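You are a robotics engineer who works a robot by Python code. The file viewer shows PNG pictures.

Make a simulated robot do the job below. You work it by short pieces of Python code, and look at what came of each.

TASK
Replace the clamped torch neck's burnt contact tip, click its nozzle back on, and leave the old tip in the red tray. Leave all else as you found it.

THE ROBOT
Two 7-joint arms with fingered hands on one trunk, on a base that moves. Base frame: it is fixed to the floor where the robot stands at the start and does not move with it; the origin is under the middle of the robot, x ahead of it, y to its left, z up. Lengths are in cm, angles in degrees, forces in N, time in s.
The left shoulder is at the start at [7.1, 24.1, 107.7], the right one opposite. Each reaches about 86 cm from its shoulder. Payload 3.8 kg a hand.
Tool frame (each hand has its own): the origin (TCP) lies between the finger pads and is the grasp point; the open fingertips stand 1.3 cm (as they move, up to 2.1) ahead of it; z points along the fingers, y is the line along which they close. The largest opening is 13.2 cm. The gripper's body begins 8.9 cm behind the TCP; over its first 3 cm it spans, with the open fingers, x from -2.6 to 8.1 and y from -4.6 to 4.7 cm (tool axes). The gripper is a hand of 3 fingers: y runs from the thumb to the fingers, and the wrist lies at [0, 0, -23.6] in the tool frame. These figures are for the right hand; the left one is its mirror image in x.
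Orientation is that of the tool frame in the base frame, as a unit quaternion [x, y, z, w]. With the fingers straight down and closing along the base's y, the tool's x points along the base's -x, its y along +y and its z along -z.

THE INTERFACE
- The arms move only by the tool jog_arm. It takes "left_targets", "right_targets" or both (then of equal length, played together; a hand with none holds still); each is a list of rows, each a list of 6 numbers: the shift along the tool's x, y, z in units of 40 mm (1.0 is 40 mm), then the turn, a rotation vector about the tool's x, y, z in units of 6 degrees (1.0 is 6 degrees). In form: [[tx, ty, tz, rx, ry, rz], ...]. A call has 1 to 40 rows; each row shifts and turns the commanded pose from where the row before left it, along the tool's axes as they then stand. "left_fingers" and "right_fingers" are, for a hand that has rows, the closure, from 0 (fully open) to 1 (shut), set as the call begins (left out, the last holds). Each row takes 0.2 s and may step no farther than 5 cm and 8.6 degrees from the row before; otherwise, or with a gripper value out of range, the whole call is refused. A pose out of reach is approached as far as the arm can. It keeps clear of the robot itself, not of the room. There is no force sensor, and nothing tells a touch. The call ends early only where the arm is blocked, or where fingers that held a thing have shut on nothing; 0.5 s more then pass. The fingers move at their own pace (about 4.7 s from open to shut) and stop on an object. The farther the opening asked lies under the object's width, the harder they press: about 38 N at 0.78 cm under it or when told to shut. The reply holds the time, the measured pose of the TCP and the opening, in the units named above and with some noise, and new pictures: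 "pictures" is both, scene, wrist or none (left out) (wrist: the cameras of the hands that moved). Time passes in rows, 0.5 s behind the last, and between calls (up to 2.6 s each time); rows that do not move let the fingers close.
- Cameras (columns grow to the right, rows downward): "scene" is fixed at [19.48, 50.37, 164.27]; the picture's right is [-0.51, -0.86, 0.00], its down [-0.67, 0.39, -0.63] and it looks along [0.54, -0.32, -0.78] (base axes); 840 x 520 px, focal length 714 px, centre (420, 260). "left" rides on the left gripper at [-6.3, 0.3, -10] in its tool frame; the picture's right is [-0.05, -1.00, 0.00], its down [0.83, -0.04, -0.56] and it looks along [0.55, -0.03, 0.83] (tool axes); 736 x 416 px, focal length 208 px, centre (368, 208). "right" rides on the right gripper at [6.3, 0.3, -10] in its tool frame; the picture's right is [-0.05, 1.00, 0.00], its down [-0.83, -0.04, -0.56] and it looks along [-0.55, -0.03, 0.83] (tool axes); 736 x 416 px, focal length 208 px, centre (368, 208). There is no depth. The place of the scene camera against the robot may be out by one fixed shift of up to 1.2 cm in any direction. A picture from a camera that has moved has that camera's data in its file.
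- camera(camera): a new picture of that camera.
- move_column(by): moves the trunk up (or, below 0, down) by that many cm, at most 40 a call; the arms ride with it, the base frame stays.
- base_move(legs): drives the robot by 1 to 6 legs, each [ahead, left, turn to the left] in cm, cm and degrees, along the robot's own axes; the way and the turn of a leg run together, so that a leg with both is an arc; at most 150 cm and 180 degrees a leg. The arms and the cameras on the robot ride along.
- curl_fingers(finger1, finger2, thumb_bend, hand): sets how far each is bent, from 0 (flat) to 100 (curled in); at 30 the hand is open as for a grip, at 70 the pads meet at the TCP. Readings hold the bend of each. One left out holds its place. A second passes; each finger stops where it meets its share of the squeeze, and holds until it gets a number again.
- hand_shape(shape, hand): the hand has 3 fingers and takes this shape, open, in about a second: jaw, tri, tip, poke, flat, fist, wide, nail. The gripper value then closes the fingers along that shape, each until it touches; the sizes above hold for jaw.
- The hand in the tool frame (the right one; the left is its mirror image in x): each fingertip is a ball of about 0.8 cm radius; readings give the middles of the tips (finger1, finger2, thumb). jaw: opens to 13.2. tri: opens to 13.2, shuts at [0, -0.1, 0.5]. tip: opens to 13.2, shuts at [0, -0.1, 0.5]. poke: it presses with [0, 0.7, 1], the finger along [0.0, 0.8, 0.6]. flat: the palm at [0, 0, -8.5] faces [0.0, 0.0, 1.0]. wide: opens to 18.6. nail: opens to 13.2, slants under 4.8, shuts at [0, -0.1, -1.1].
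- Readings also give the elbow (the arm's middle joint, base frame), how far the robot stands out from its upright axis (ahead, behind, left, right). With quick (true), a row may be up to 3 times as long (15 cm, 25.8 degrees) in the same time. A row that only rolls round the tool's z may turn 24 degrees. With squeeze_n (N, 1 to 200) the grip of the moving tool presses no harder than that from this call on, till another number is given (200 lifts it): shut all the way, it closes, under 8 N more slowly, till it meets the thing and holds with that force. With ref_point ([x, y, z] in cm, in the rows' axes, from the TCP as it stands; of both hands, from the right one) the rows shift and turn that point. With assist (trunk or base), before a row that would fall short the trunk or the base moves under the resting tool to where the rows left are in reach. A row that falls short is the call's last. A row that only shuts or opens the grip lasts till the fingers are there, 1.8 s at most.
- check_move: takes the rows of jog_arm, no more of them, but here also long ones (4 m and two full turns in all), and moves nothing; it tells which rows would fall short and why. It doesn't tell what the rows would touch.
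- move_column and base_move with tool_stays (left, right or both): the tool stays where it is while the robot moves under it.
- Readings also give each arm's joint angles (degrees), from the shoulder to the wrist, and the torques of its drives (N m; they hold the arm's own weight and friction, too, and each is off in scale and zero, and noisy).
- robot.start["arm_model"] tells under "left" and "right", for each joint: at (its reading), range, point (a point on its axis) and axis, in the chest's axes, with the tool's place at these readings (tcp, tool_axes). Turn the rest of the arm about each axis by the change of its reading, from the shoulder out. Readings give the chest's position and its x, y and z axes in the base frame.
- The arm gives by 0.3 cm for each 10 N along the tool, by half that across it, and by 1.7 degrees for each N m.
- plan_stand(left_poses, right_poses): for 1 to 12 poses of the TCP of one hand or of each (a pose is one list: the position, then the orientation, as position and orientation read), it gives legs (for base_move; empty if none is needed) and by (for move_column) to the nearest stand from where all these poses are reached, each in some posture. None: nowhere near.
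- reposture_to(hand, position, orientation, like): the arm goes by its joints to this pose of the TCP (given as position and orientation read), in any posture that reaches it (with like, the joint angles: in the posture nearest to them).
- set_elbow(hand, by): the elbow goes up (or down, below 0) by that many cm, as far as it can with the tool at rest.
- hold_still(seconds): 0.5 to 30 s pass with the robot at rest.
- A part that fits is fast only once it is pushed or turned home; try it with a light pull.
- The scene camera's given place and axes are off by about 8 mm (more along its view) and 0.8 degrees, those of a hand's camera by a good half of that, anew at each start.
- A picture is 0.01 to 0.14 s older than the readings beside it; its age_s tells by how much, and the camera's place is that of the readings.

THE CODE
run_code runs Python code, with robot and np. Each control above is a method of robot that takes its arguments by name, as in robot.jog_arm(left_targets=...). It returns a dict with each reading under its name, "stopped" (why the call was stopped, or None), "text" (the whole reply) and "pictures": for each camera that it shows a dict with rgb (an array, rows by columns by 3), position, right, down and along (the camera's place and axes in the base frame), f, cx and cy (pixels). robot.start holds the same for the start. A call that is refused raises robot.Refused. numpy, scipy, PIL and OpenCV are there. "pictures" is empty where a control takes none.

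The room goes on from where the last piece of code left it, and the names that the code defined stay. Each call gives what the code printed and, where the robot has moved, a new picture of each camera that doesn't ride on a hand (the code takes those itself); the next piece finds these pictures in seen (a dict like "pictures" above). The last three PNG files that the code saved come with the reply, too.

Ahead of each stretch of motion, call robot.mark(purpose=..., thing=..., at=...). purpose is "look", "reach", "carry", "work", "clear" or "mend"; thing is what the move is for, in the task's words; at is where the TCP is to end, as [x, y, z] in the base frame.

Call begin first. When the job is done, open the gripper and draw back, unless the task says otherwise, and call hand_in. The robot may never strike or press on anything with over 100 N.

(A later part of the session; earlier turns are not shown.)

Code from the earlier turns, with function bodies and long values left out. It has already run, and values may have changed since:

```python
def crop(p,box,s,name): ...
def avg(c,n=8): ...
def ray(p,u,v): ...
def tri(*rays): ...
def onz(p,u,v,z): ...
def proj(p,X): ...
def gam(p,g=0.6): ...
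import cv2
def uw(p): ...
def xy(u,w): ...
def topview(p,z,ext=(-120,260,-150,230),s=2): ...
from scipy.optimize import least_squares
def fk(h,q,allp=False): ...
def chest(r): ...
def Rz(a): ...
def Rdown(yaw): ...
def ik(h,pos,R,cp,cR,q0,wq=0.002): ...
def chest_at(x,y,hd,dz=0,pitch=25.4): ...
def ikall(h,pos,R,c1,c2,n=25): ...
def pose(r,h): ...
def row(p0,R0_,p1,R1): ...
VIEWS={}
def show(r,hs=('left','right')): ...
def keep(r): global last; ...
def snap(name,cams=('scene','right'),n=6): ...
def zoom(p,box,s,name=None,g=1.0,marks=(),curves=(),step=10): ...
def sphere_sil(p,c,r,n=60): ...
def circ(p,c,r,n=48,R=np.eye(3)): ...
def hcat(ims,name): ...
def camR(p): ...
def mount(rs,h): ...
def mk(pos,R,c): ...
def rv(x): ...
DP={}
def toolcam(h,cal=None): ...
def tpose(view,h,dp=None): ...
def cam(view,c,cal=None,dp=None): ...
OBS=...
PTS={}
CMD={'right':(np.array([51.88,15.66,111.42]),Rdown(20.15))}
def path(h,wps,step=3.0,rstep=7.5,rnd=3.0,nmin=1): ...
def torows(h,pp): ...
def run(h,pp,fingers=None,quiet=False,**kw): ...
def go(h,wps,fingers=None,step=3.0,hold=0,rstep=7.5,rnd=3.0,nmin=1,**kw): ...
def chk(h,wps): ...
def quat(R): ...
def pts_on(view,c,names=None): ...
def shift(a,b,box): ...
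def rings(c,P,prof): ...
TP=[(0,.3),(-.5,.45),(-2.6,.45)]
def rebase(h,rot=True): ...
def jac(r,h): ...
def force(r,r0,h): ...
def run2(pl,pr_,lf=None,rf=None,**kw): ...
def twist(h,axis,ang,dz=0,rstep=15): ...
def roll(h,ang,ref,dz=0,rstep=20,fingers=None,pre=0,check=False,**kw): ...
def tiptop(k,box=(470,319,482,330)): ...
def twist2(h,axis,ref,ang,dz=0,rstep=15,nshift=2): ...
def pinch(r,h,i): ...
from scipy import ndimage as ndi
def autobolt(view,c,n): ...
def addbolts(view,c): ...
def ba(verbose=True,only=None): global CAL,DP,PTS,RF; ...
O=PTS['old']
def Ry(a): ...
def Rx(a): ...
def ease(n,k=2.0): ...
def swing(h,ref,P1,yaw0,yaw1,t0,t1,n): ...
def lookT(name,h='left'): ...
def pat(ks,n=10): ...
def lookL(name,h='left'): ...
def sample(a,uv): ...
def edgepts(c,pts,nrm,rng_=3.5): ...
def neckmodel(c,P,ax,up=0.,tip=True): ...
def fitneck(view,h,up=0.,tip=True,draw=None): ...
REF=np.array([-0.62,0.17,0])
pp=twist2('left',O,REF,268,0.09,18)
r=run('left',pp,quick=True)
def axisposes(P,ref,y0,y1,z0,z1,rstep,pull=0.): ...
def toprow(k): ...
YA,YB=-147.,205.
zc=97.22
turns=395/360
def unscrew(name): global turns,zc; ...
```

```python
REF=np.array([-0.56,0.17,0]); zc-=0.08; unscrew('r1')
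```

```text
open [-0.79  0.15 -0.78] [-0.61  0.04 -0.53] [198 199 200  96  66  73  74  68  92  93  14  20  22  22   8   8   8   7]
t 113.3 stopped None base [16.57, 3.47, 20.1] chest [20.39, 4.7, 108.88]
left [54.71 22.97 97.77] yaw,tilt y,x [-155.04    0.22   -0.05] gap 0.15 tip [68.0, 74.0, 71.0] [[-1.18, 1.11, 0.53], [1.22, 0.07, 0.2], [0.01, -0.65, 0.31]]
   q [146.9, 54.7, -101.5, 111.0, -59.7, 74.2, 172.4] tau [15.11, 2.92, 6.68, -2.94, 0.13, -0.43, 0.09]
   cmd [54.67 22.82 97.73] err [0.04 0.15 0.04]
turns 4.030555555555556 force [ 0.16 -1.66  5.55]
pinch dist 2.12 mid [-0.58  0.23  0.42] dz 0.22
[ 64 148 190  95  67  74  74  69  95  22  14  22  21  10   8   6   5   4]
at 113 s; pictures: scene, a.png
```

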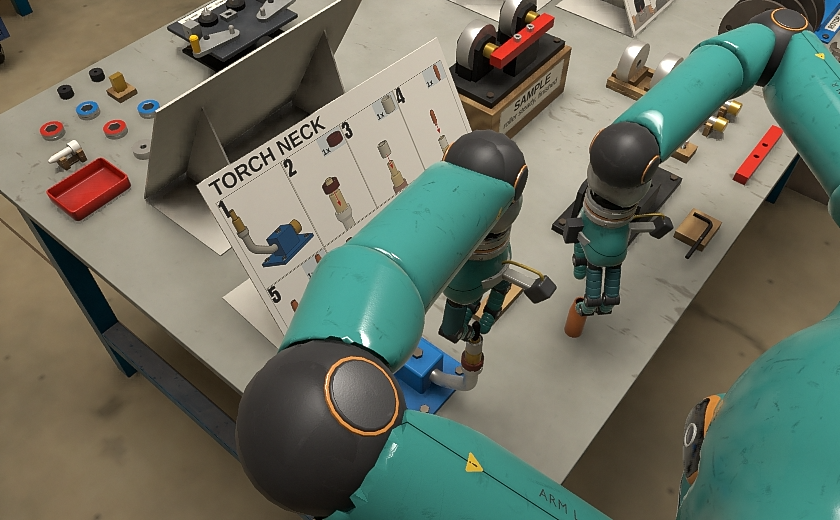

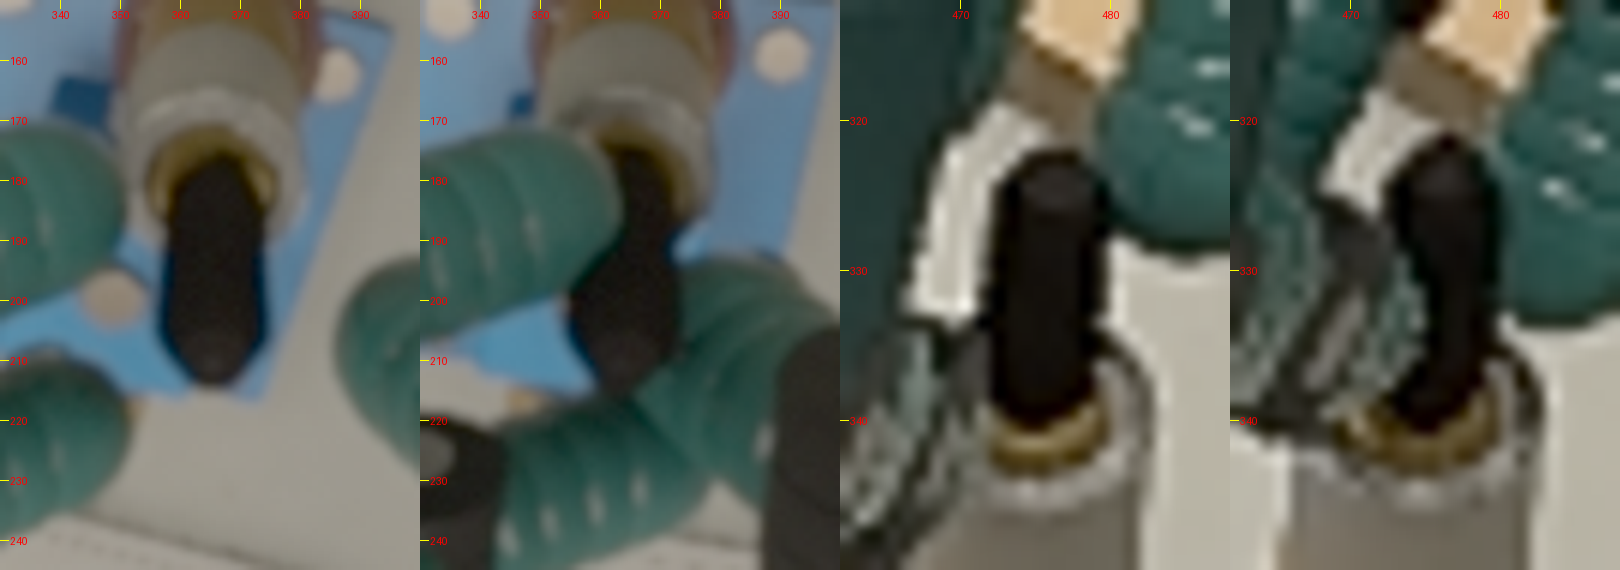

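```python
zc-=0.05; unscrew('s1')
```

```text
open [-0.8   0.17 -0.7 ] [-0.7   0.21 -0.56] [195 198 199  96  66  74  73  68  96  23  16  20  23  12   9   8   6   6]
t 122.8 stopped None base [16.58, 3.46, 20.1] chest [20.44, 4.73, 108.76]
left [54.72 22.84 98.16] yaw,tilt y,x [-154.93    0.11   -0.02] gap 0.12 tip [68.0, 73.0, 71.0] [[-1.19, 1.13, 0.48], [1.24, 0.09, 0.15], [0.0, -0.49, 0.29]]
   q [146.1, 54.9, -100.2, 110.7, -60.0, 75.1, 172.7] tau [12.28, 2.47, 5.32, -2.38, -0.08, 0.03, -0.01]
   cmd [54.67 22.82 97.78] err [0.05 0.02 0.38]
turns 5.008333333333334 force [-0.07  0.32  0.24]
pinch dist 2.01 mid [-0.59  0.32  0.39] dz 0.19
[197 198 187  96  71  82  49  12  11   7   4   6   5   4   2   1   3   0]
at 123 s; pictures: scene, a.png
```

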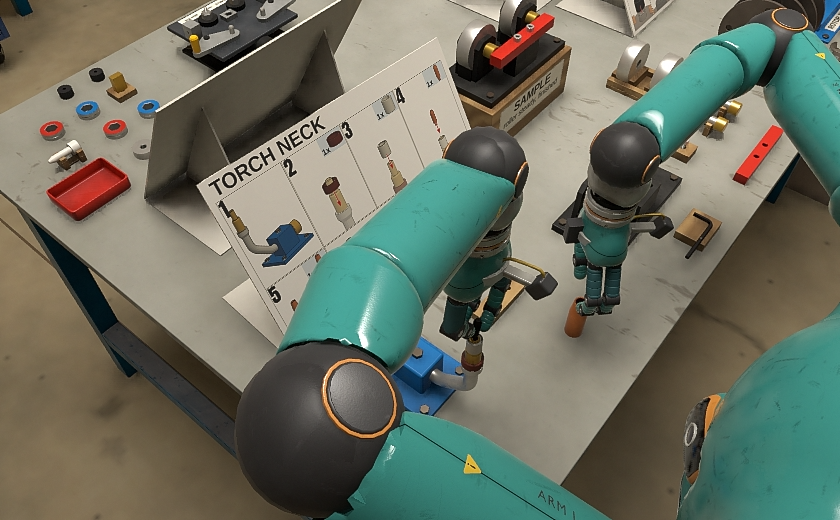

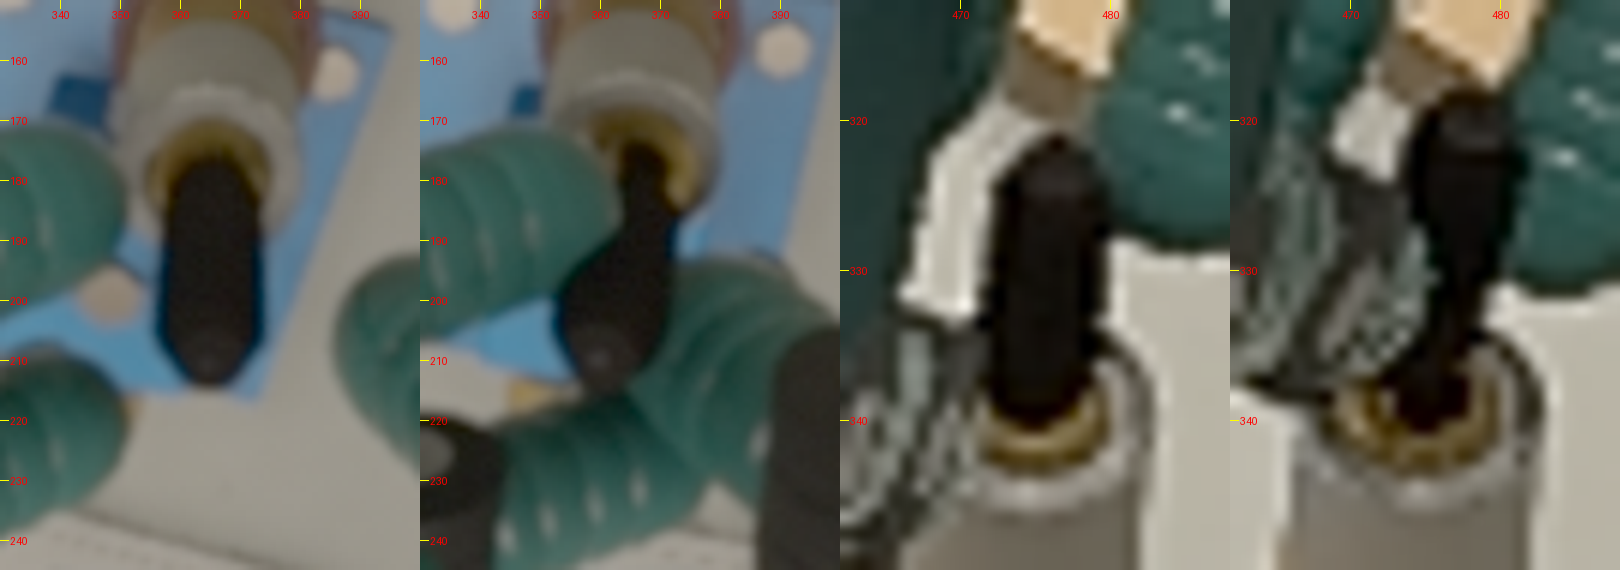

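```python
LW=np.r_[xy(30,-2.5),100.5]
robot.mark(purpose='carry',thing='old tip',at=[float(x) for x in LW])
r=go('left',[(CMD['left'][0]+[0,0,2.6],None)],step=0.9); pinch(r,'left',0)
v=snap('t1',('left','scene'))
hcat([zoom(v['left'],(320,130,410,245),8,g=.5),zoom(v['scene'],(455,285,500,355),13,g=.7)],'a.png')
chk('left',[(LW,Rdown(135)),(LW,Rdown(64))])
```

```text
t 124.2 stopped None base [16.58, 3.46, 20.1] chest [20.47, 4.65, 108.6]
left [ 54.66  22.74 100.69] yaw,tilt y,x [-155.18    0.11   -0.02] gap 0.12 tip [68.0, 73.0, 71.0] [[-1.19, 1.13, 0.48], [1.24, 0.09, 0.15], [0.0, -0.49, 0.29]]
   q [149.4, 55.4, -99.9, 108.7, -56.6, 77.8, 170.7] tau [12.56, 1.96, 5.25, -2.79, -0.05, 0.04, 0.06]
   cmd [ 54.67  22.82 100.38] err [-0.01 -0.08  0.31]
pinch dist 2.01 mid [-0.59  0.32  0.39] dz 0.19
every row is in reach
left fingertips at the last pose, as now bent (base frame): [[63.0, 42.6, 100.3], [62.9, 40.0, 100.6], [64.0, 40.8, 100.5]]
at 124 s; pictures: scene, a.png
```

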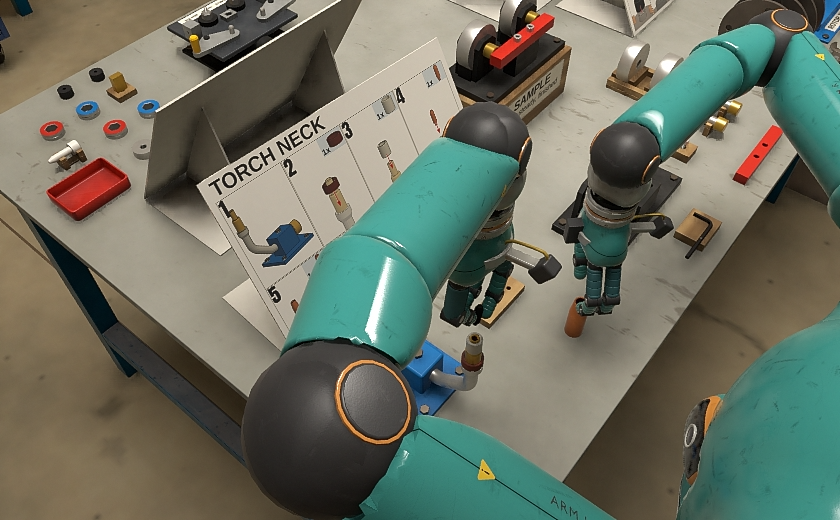

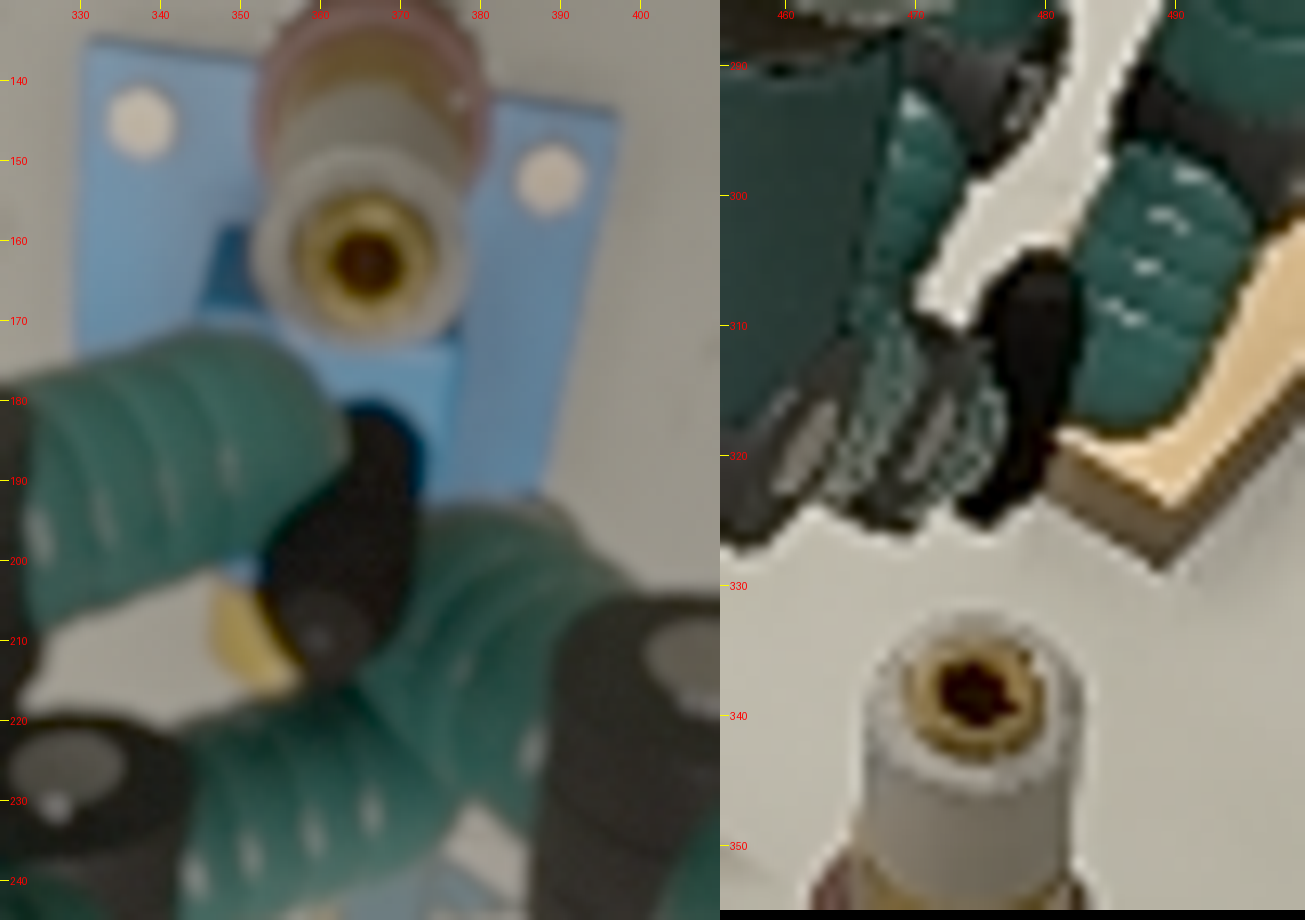

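```python
T=PTS['tip']; RT=Rdown(125); REFR=np.array([0.6,0.12,0]); GT=T-RT@[0.6,0.12,-0.87]
rebase('left',rot=False)
r=go('left',[(LW,Rdown(64))],step=2.0,rstep=14,quick=True); pinch(r,'left',0)
robot.mark(purpose='reach',thing='new contact tip',at=[float(x) for x in GT])
r=keep(robot.hand_shape(shape='tip',hand='right'))
rebase('right',rot=False)
chk('right',[(GT+[0,0,4.5],RT),(GT,RT),(GT+[0,0,5],RT),(np.r_[O[:2],102],Rdown(195)),(np.r_[O[:2],97.5],Rdown(195))])
r=go('right',[(GT+[-1.5,-1.5,7],Rdown(112)),(GT+[0,0,3.5],RT)],fingers=0.82,step=1.7,rstep=7)
v=snap('u1',('left','right','scene'))
hcat([zoom(VIEWS['t1']['left'],(330,160,400,235),9,g=.5),zoom(v['left'],(330,160,400,235),9,g=.5)],'a.png')
zoom(v['left'],(250,150,490,416),4,'b.png',g=.5)
cc=cam('u1','right'); zoom(cc,(290,100,450,250),7,'c.png',curves=rings(cc,T,TP))
```

```text
t 127.1 stopped None base [16.58, 3.46, 20.1] chest [20.47, 4.71, 108.72]
left [ 63.44  41.2  100.46] yaw,tilt y,x [63.85  0.1  -0.06] gap 0.12 tip [68.0, 74.0, 71.0] [[-1.19, 1.13, 0.48], [1.24, 0.09, 0.15], [0.0, -0.49, 0.29]]
   q [128.3, 63.3, -85.3, 82.1, -71.1, 94.8, 0.6] tau [15.15, 2.17, 5.66, -1.53, 0.0, 0.11, 0.02]
   cmd [ 63.43  41.06 100.5 ] err [ 0.01  0.14 -0.04]
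pinch dist 2.01 mid [-0.59  0.32  0.39] dz 0.19
every row is in reach
right fingertips at the last pose, as now bent (base frame): [[57.5, 15.7, 97.0], [55.2, 15.1, 97.0], [52.6, 29.5, 97.1]]
t 130.8 stopped None base [16.58, 3.46, 20.1] chest [20.48, 4.71, 108.73]
right [65.57 11.74 84.7 ] yaw,tilt y,x [125.08   0.15   0.21] gap 2.26 tip [63.0, 63.0, 63.0] [[1.24, 1.94, 0.58], [-1.18, 1.87, 0.61], [0.08, -2.13, 0.33]]
   q [103.4, 52.2, -70.2, 104.0, 88.7, -89.9, -120.5] tau [14.24, 3.9, 5.89, 0.83, 0.2, -0.02, 0.12]
   cmd [65.49 11.71 84.65] err [0.08 0.03 0.05]
at 131 s; pictures: scene, a.png, b.png, c.png
```

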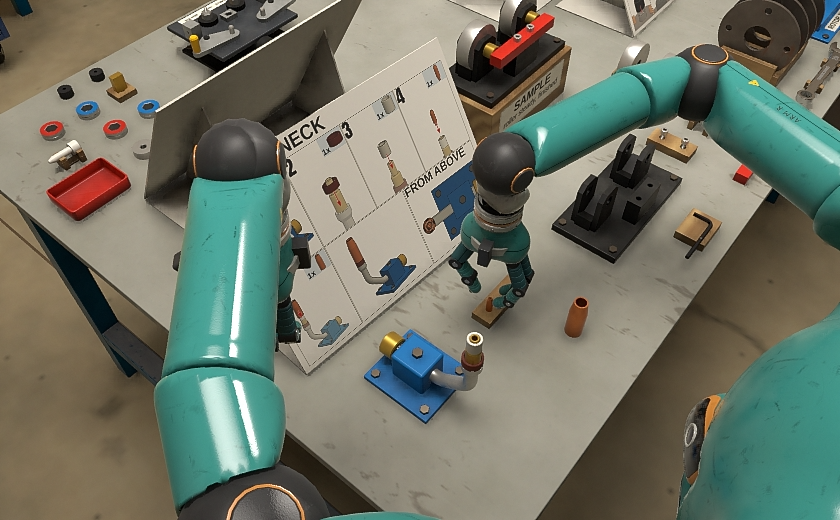

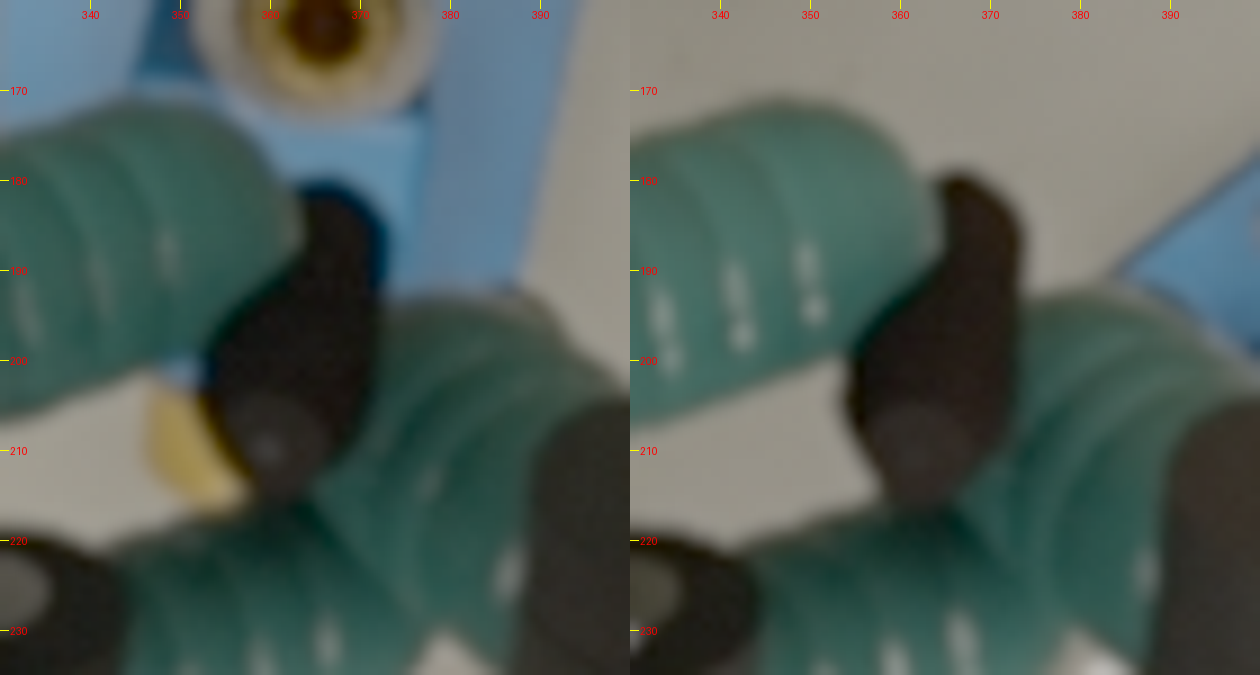

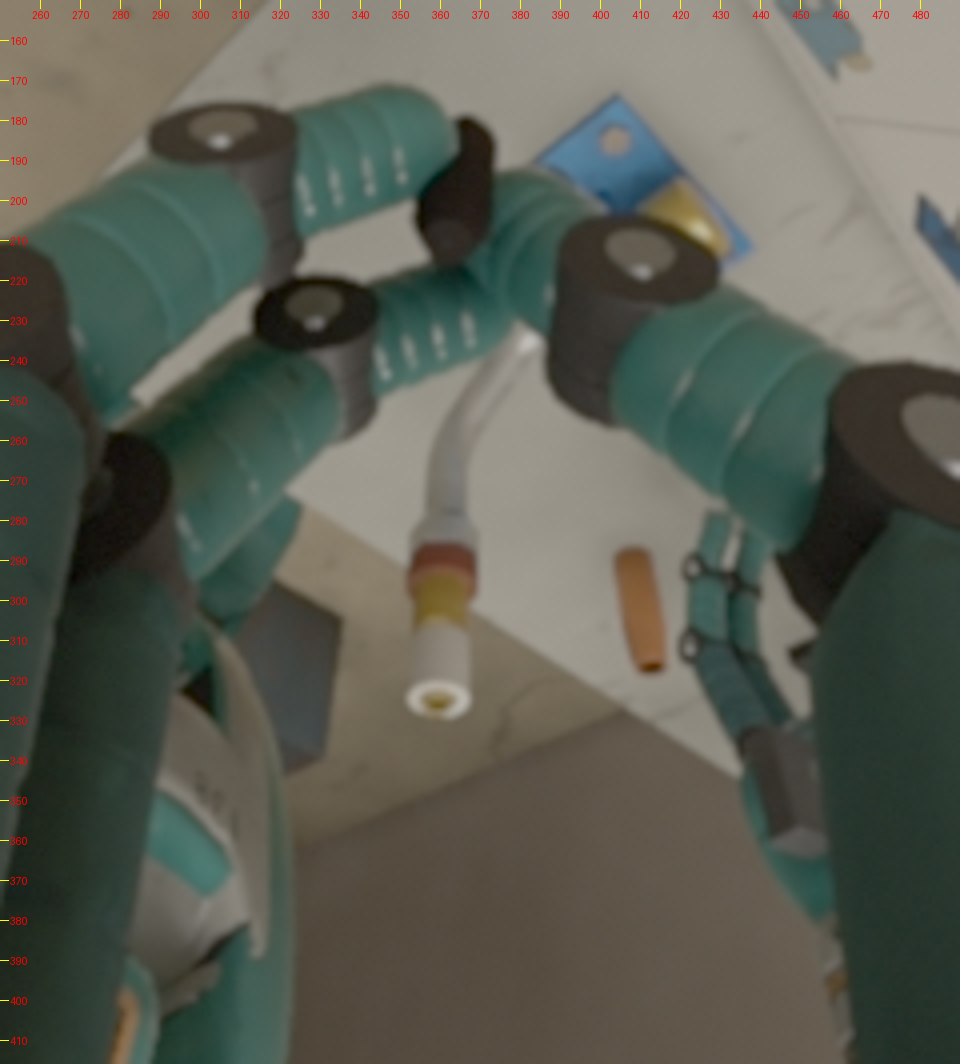

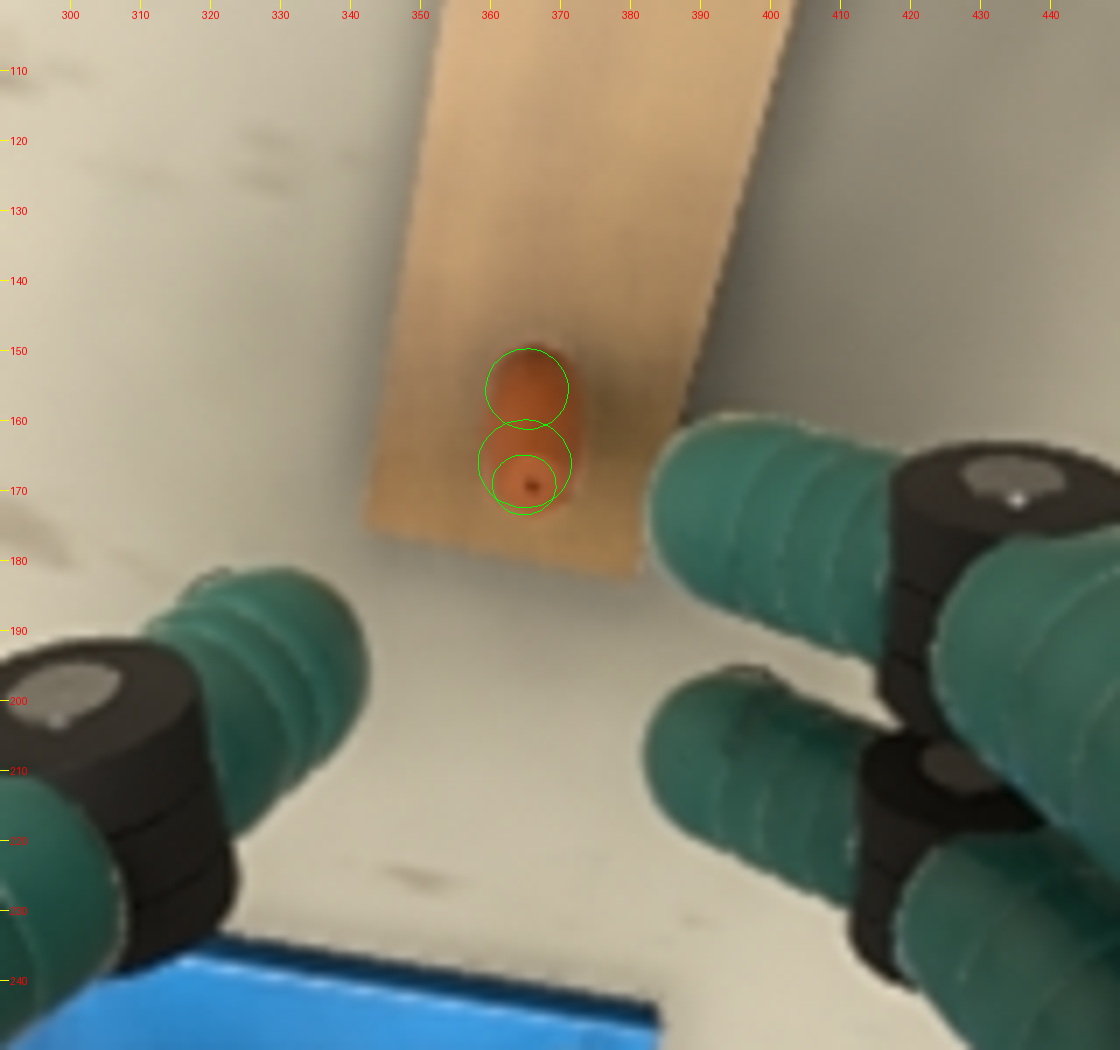

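```python
def darkspot(c,uv,rad=4):
    s=6;hw=int(rad+2);x0,y0=int(uv[0])-hw,int(uv[1])-hw
    g=cv2.resize(c['rgb'][y0:y0+2*hw+1,x0:x0+2*hw+1].astype(np.float32),None,fx=s,fy=s,interpolation=cv2.INTER_CUBIC).mean(2)
    Y,X=np.mgrid[:g.shape[0],:g.shape[1]]; d=np.hypot((X+.5)/s+x0-uv[0],(Y+.5)/s+y0-uv[1])
    i=np.unravel_index(np.argmin(np.where(d<rad*.7,ndi.gaussian_filter(g,3),999)),g.shape); th=(g[i]+np.median(g[(d>rad)&(d<rad+1.5)]))/2
    lab,_=ndi.label(g<th); m=lab==lab[i]; return (x0+(X[m].mean()+.5)/s,y0+(Y[m].mean()+.5)/s)
OBS[('u1','right')]=dict(tip=darkspot(cc,(366,169.3),2),hole=darkspot(cc,proj(cc,PTS['hole']),7),hFL=(341.9,175.6,.6),hNL=(381.3,182.8,.6)); addbolts('u1','right'); print(OBS[('u1','right')])
OBS[('0','scene')]['seat']=(474.4,338.1,.4); OBS[('t1','left')]=dict(seat=(365.8,162.4,.5)); addbolts('t1','left')
OBS[('u1','left')]=dict(seat=(359.4,326.6,.6),ns=(412.8,316.3,.6)); addbolts('u1','left')
ba(only=['old','seat','tip','hole','ns']); T=PTS['tip']; O=PTS['old']
p,R=tpose('u1','right'); t_=R.T@(T-p); print('new tip in tool',t_,DP[('u1','right')])
d=R@(t_-[0.61,0.14,-0.87])
r=go('right',[(CMD['right'][0]+d,None)],step=1.1,squeeze_n=9); rY=r
v=snap('v1',('right','scene')); cc=cam('v1','right'); p,R=tpose('v1','right'); print(R.T@(T-p))
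hcat([zoom(cc,(320,140,420,240),9,g=.8,curves=rings(cc,T,TP)),zoom(v['scene'],(455,260,525,330),9)],'a.png')
```

```text
u1 right bNR (np.float64(371.51), np.float64(257.46)) [0.69 1.17]
{'tip': (np.float64(366.1348797250859), np.float64(169.51975945017182)), 'hole': (np.float64(382.8105267530741), np.float64(80.07548188767032)), 'hFL': (341.9, 175.6, 0.6), 'hNL': (381.3, 182.8, 0.6), 'bNR': (np.float64(371.51), np.float64(257.46))}
t1 left bNL (np.float64(388.83), np.float64(152.47)) [-0.73 -0.86]
t1 left bNR (np.float64(337.58), np.float64(145.41)) [-0.92 -0.86]
u1 left bFL (np.float64(403.93), np.float64(185.37)) [0.05 0.34]
cost 43.978184950196 245 rf [0.76 0.84]
scene [-0.58  0.33 -0.09  0.27  0.16  0.24] +- [0.18 0.15 0.21 0.11 0.1  0.11]
left [ 0.21 -0.02  1.22  0.24 -0.35 -0.05] +- [0.05 0.04 0.07 0.09 0.09 0.1 ]
right [-0.21  0.26 -0.05  0.36 -0.17  0.08] +- [0.04 0.04 0.07 0.09 0.09 0.09]
hole [67.41  6.4  79.4 ] +- [0.04 0.04 0.08] [ 21.83 -36.42]
ns [57.17  2.14 84.8 ] +- [0.05 0.05 0.11] [ 10.74 -36.9 ]
old [54.23 22.4  98.32] +- [0.03 0.03 0.07] [ 14.95 -16.86]
seat [54.18 22.36 95.72] +- [0.05 0.05 0.1 ] [ 14.89 -16.88]
tip [65.72 11.11 82.05] +- [0.04 0.04 0.07] [ 21.85 -31.41]
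(('B', 'left'), 'tc', array([-1.27,  0.16]))
(('H', 'right'), 'tc', array([-1.09, -0.58]))
new tip in tool [0.61 0.28 2.6 ] [ 0.03  0.03 -0.05 -0.04 -0.04  0.02]
t 132.2 stopped None base [16.58, 3.46, 20.1] chest [20.48, 4.71, 108.72]
right [65.63 11.67 81.12] yaw,tilt y,x [124.97   0.15   0.21] gap 2.34 tip [63.0, 63.0, 63.0] [[1.2, 2.03, 0.54], [-1.27, 2.03, 0.57], [0.08, -2.13, 0.33]]
   q [100.1, 51.2, -71.8, 103.6, 85.1, -87.2, -120.6] tau [13.97, 4.18, 5.89, 1.24, 0.06, 0.05, 0.15]
   cmd [65.37 11.64 81.18] err [ 0.26  0.03 -0.06]
[ 0.5   0.25 -0.93]
at 132 s; pictures: scene, a.png
```

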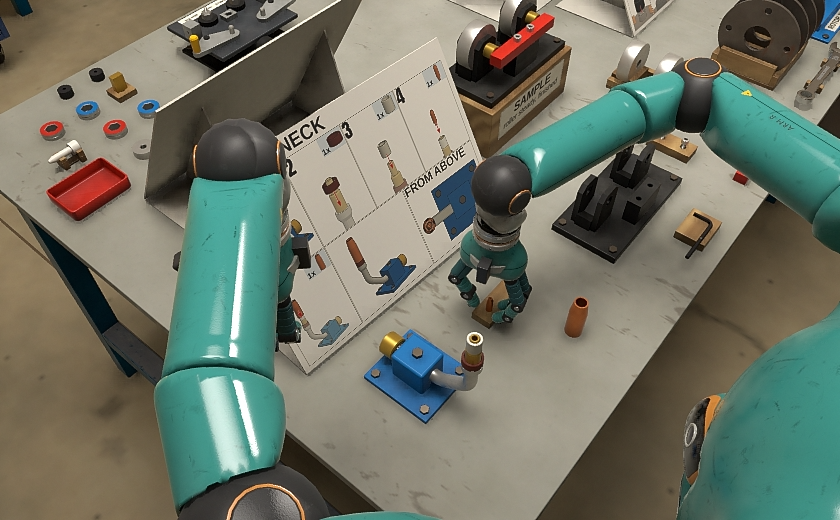

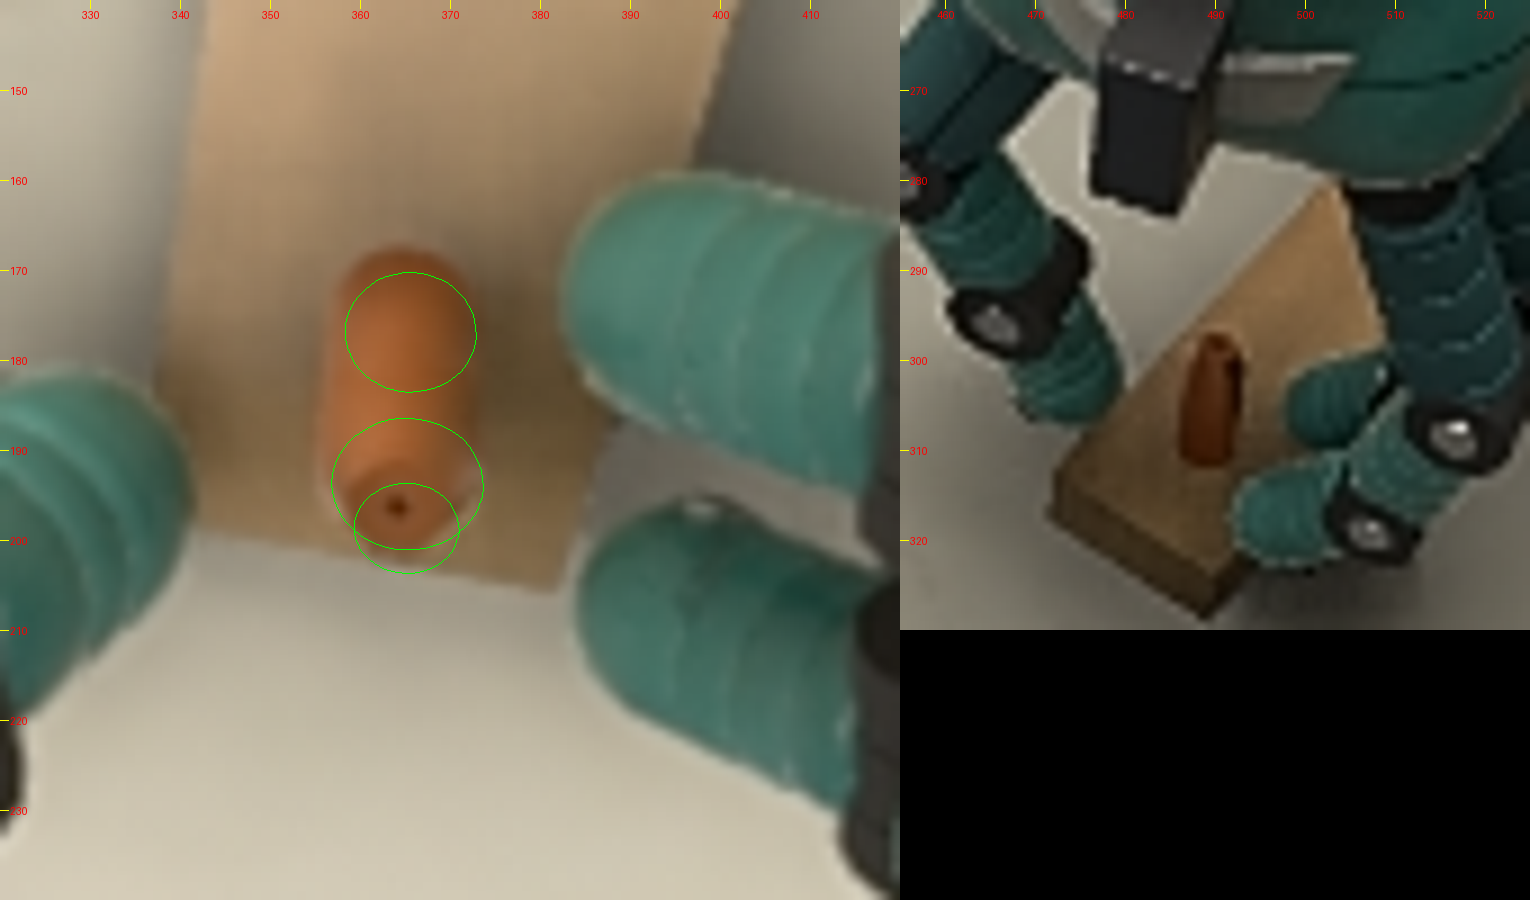

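```python
r=go('right',[],fingers=1.0,hold=1); print(force(r,rY,'right')); pinch(r,'right',0)
v=snap('w1',('right','scene'))
hcat([zoom(v['right'],(320,140,420,240),9,g=.8),zoom(v['scene'],(455,260,525,330),9,g=.7)],'a.png')
```

```text
t 133.9 stopped None base [16.58, 3.46, 20.1] chest [20.48, 4.7, 108.72]
right [65.63 11.64 81.14] yaw,tilt y,x [124.97   0.15   0.21] gap 0.1 tip [68.0, 73.0, 70.0] [[1.17, 0.99, 0.62], [-1.27, 0.18, 0.25], [-0.05, -0.8, 0.34]]
   q [100.1, 51.2, -71.8, 103.6, 85.1, -87.2, -120.6] tau [14.06, 3.9, 5.89, 0.96, 0.08, 0.17, 0.08]
   cmd [65.37 11.64 81.18] err [ 0.26  0.   -0.04]
[-0.04  0.51 -0.25]
pinch dist 2.17 mid [0.56 0.09 0.48] dz 0.28
at 134 s; pictures: scene, a.png
```

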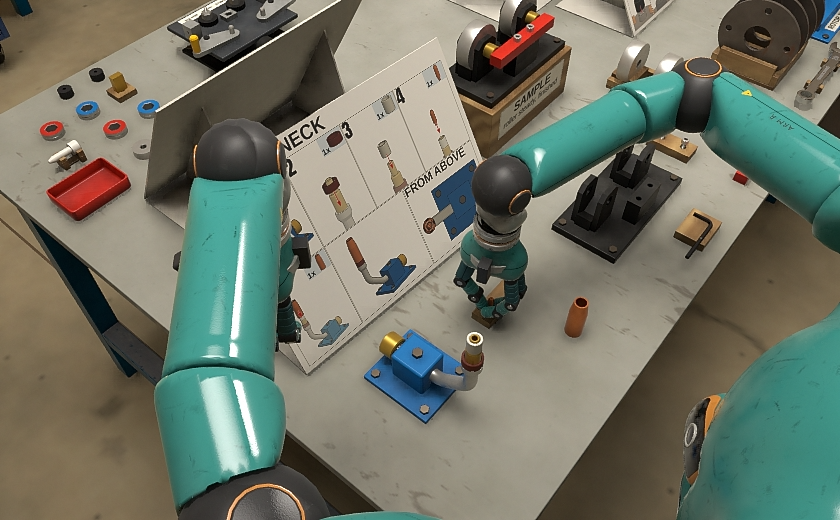

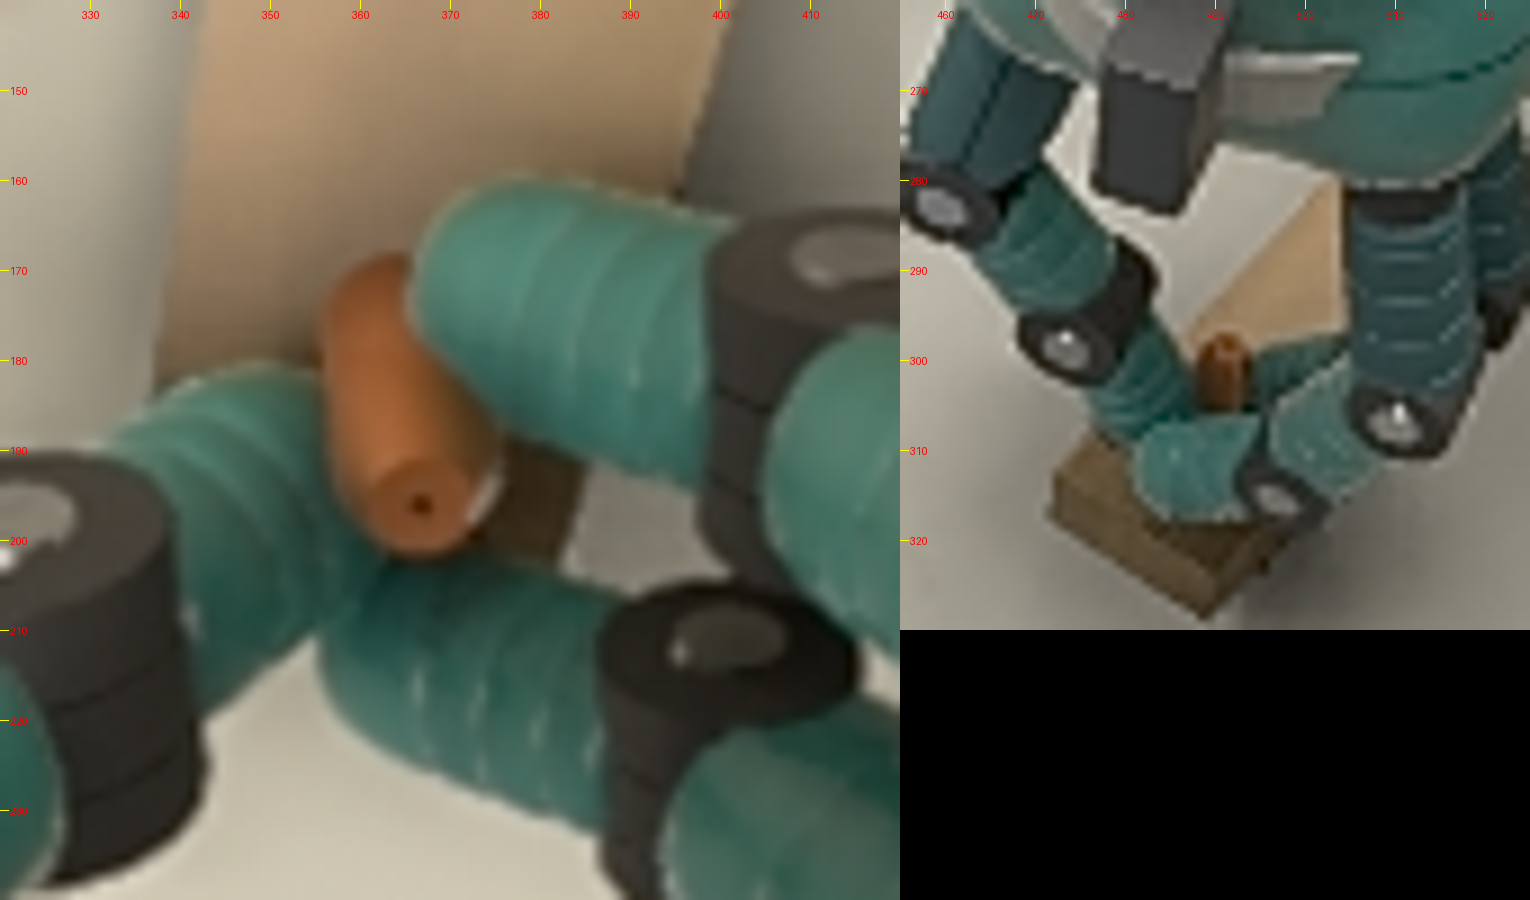

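```python
SEAT=np.array([54.22,22.39,95.72]); RI=Rdown(188); HI=np.r_[SEAT[:2],100.2]-RI@[0.6,0.1,0]
robot.mark(purpose='carry',thing='new contact tip',at=[float(HI[0]),float(HI[1]),98.0])
rebase('right',rot=False); p0=CMD['right'][0]
pp=[(p0+[0,0,z],RT) for z in (0.3,0.9,1.9)]; CMD['right'],sv=pp[-1],CMD['right']
pp+=path('right',[(p0+[0,0,6],Rdown(130)),([62,14.5,100],Rdown(168)),(HI+[0.8,-0.8,1.6],Rdown(186)),(HI,RI)],step=2.6,rstep=7,rnd=3); CMD['right']=sv
r=run('right',pp); pinch(r,'right',0)
v=snap('x1',('right','scene','left'),10)
hcat([zoom(v['right'],(330,120,400,215),10,g=.8),zoom(v['scene'],(455,285,500,355),12,g=.7)],'a.png')
hcat([zoom(v['left'],(320,305,400,400),9,g=.5),zoom(v['left'],(330,160,400,235),9,g=.5)],'b.png')
```

```text
t 137.5 stopped None base [16.58, 3.46, 20.1] chest [20.47, 4.71, 108.76]
right [ 53.49  22.46 100.33] yaw,tilt y,x [-172.09    0.11   -0.01] gap 0.1 tip [69.0, 73.0, 69.0] [[1.17, 0.99, 0.62], [-1.22, 0.16, 0.33], [-0.02, -0.91, 0.4]]
   q [123.3, 32.8, -61.9, 96.9, 102.6, -103.1, -163.9] tau [13.57, 4.48, 5.35, -0.2, 0.01, 0.09, 0.13]
   cmd [ 53.61  22.41 100.2 ] err [-0.12  0.05  0.13]
pinch dist 2.24 mid [0.57 0.04 0.51] dz 0.22
at 138 s; pictures: scene, a.png, b.png
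```

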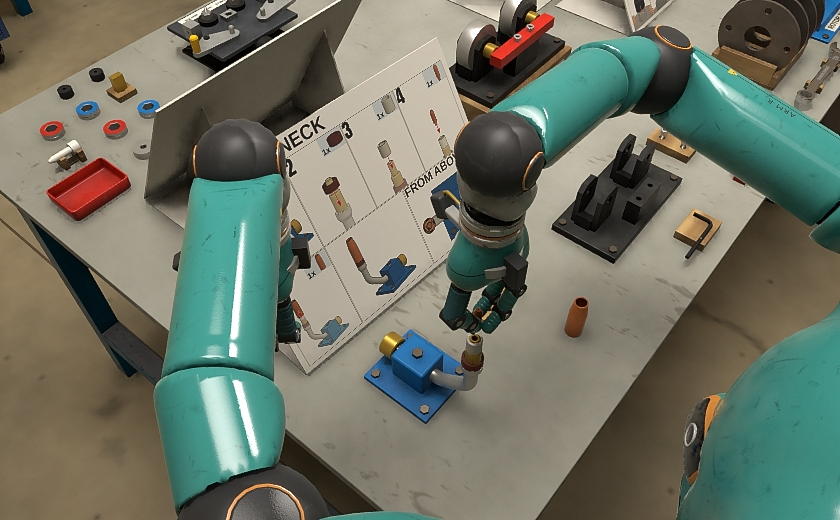

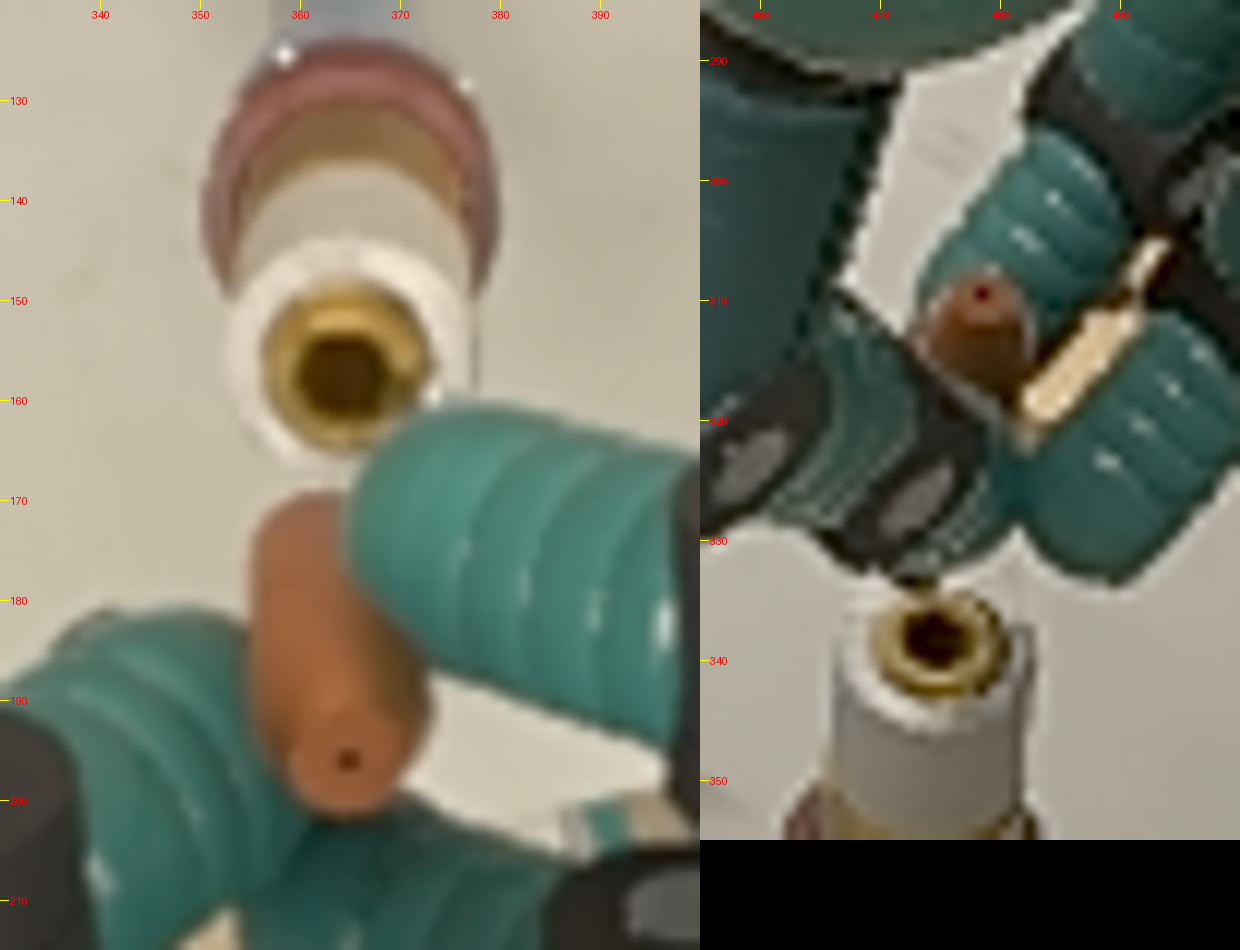

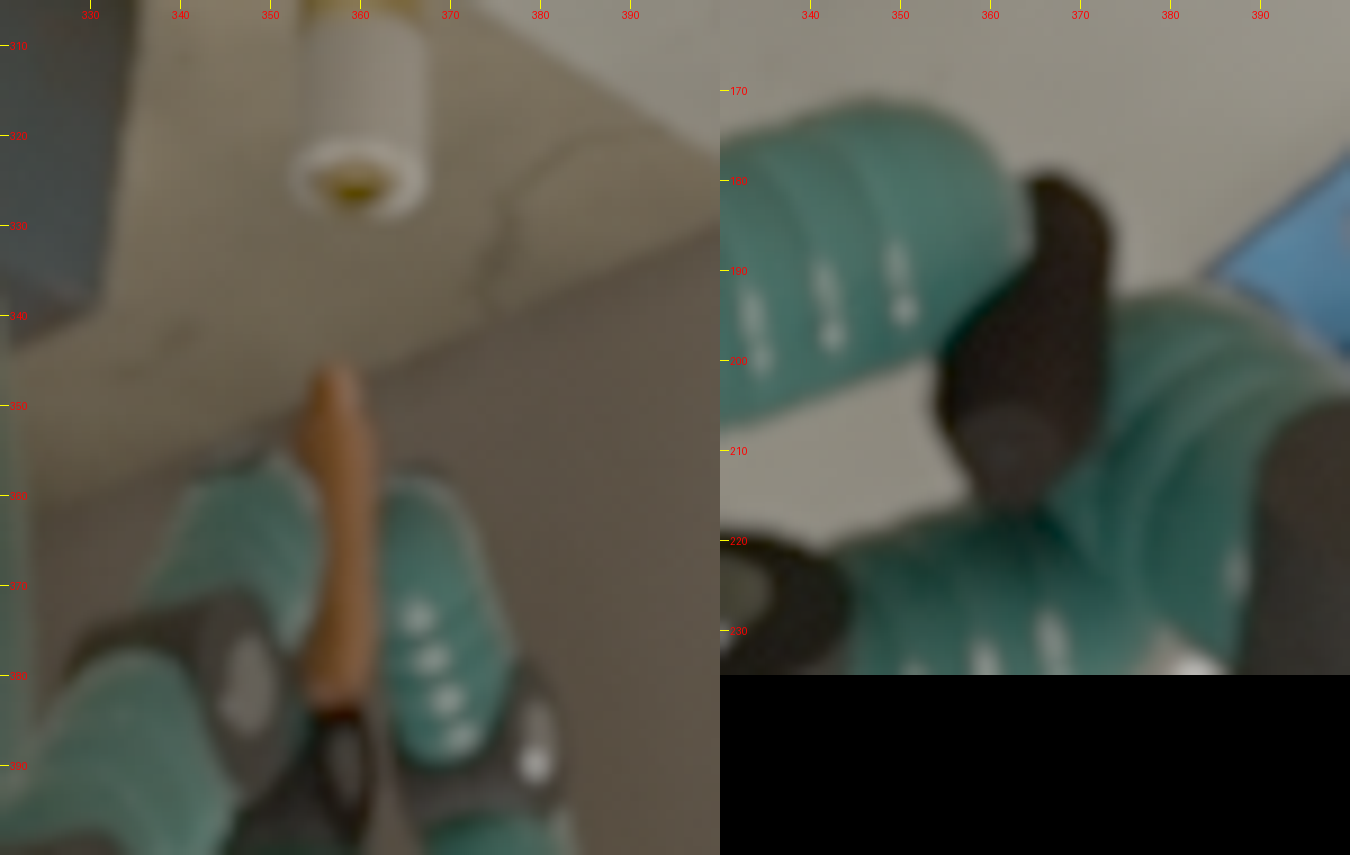

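```python
def fittip(view,top_uv=None,draw=None,z0=-0.93):
    c=toolcam('right'); c['rgb']=VIEWS[view]['right']['rgb']; tu=np.array(darkspot(c,top_uv or (365,196.2),3))
    o,d=ray(c,*tu); P=o+d*(z0-o[2])/d[2]
    def model(t):
        ax=np.array([t[0],t[1],-1.]); ax/=np.linalg.norm(ax); dd=c['position']-P; e1=dd-ax*(dd@ax); e1/=np.linalg.norm(e1); e2=np.cross(ax,e1); X=[];Nn=[]
        sg=-np.sign(e2[1])
        for h,a in [(-2.6,a) for a in (0,12,24,36,50,65,80)]+[(h,86) for h in (-2.4,-2.1,-1.8)]:
            e=np.cos(np.radians(a))*e1+sg*np.sin(np.radians(a))*e2; X.append(P+h*ax+.45*e); Nn.append(e)
        return np.array(X),np.array(Nn),ax
    t=np.zeros(2)
    for it in range(4):
        X,Nn,ax=model(t); uv=proj(c,X); n=proj(c,X+.01*Nn)-uv; n/=np.linalg.norm(n,axis=1)[:,None]
        q,w=edgepts(c,uv,n,4 if it==0 else 2)
        t=least_squares(lambda t:(w>0)*((proj(c,model(t)[0])-q)*n).sum(1)/.4,t,loss='cauchy').x
    if draw is not None: draw.append(zoom(c,(345,145,385,210),12,g=.8,marks=list(proj(c,model(t)[0]))+[tu]))
    return P,model(t)[2]
d=[]
for k in ['v1','w1','x1']:
    P_,a_=fittip(k,draw=d); print(k,P_,np.degrees(a_[:2]))
hcat(d,'a.png')
OBS[('x1','right')]=dict(seat=(364.6,157.1,.4),nt=(364.9,196.1)); addbolts('x1','right')
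OBS[('x1','left')]=dict(seat=(359.3,326.4,.5),nt=(357.1,383.6,.6)); addbolts('x1','left')
OBS[('0','scene')]['nt']=(478.5,309.4,.35)
ba(only=['seat','nt','old'])
p,R=tpose('x1','right'); print('nt',R.T@(PTS['nt']-p),'seat',R.T@(PTS['seat']-p),DP[('x1','right')])
cl=cam('x1','left'); print('L: vertical stem end',proj(cl,PTS['nt']-[0,0,3.25]),'fitted',proj(cl,PTS['nt']-3.25*R@a_),'top',proj(cl,PTS['nt']))
```

```text
v1 [ 0.65  0.2  -0.93] [-1.22  0.02]
w1 [ 0.65  0.34 -0.93] [0.73 5.64]
x1 [ 0.66  0.24 -0.93] [1.43 4.43]
x1 right bNL (np.float64(329.83), np.float64(91.41)) [-0.08  0.23]
x1 right bNR (np.float64(386.63), np.float64(73.47)) [-0.02  0.38]
x1 right bT (np.float64(342.9), np.float64(35.33)) [-0.02  0.15]
x1 left bFL (np.float64(404.09), np.float64(185.53)) [0.13 0.11]
cost 45.95036574028808 260 rf [0.76 0.84]
scene [-0.5   0.35 -0.05  0.23  0.19  0.22] +- [0.16 0.13 0.19 0.1  0.09 0.1 ]
left [ 0.23 -0.03  1.24  0.28 -0.36 -0.06] +- [0.04 0.04 0.06 0.09 0.08 0.09]
right [-0.23  0.26 -0.05  0.41 -0.16  0.08] +- [0.04 0.04 0.06 0.08 0.09 0.08]
nt [ 54.2   22.3  101.35] +- [0.04 0.04 0.07] [ 14.88 -16.94]
old [54.23 22.41 98.32] +- [0.03 0.03 0.07] [ 14.95 -16.86]
seat [54.21 22.38 95.67] +- [0.03 0.03 0.07] [ 14.92 -16.87]
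(('B', 'left'), 'tc', array([-1.3 ,  0.13]))
(('H', 'right'), 'tc', array([-1.08, -0.54]))
(('H', 'right'), 'kFL', array([ 0.83, -0.65]))
nt [ 0.69  0.25 -1.  ] seat [0.72 0.17 4.67] [-0.01 -0.01  0.02  0.01 -0.05  0.01]
L: vertical stem end [358.62 348.21] fitted [356.84 347.61] top [357.19 383.09]
at 138 s; pictures: a.png
```

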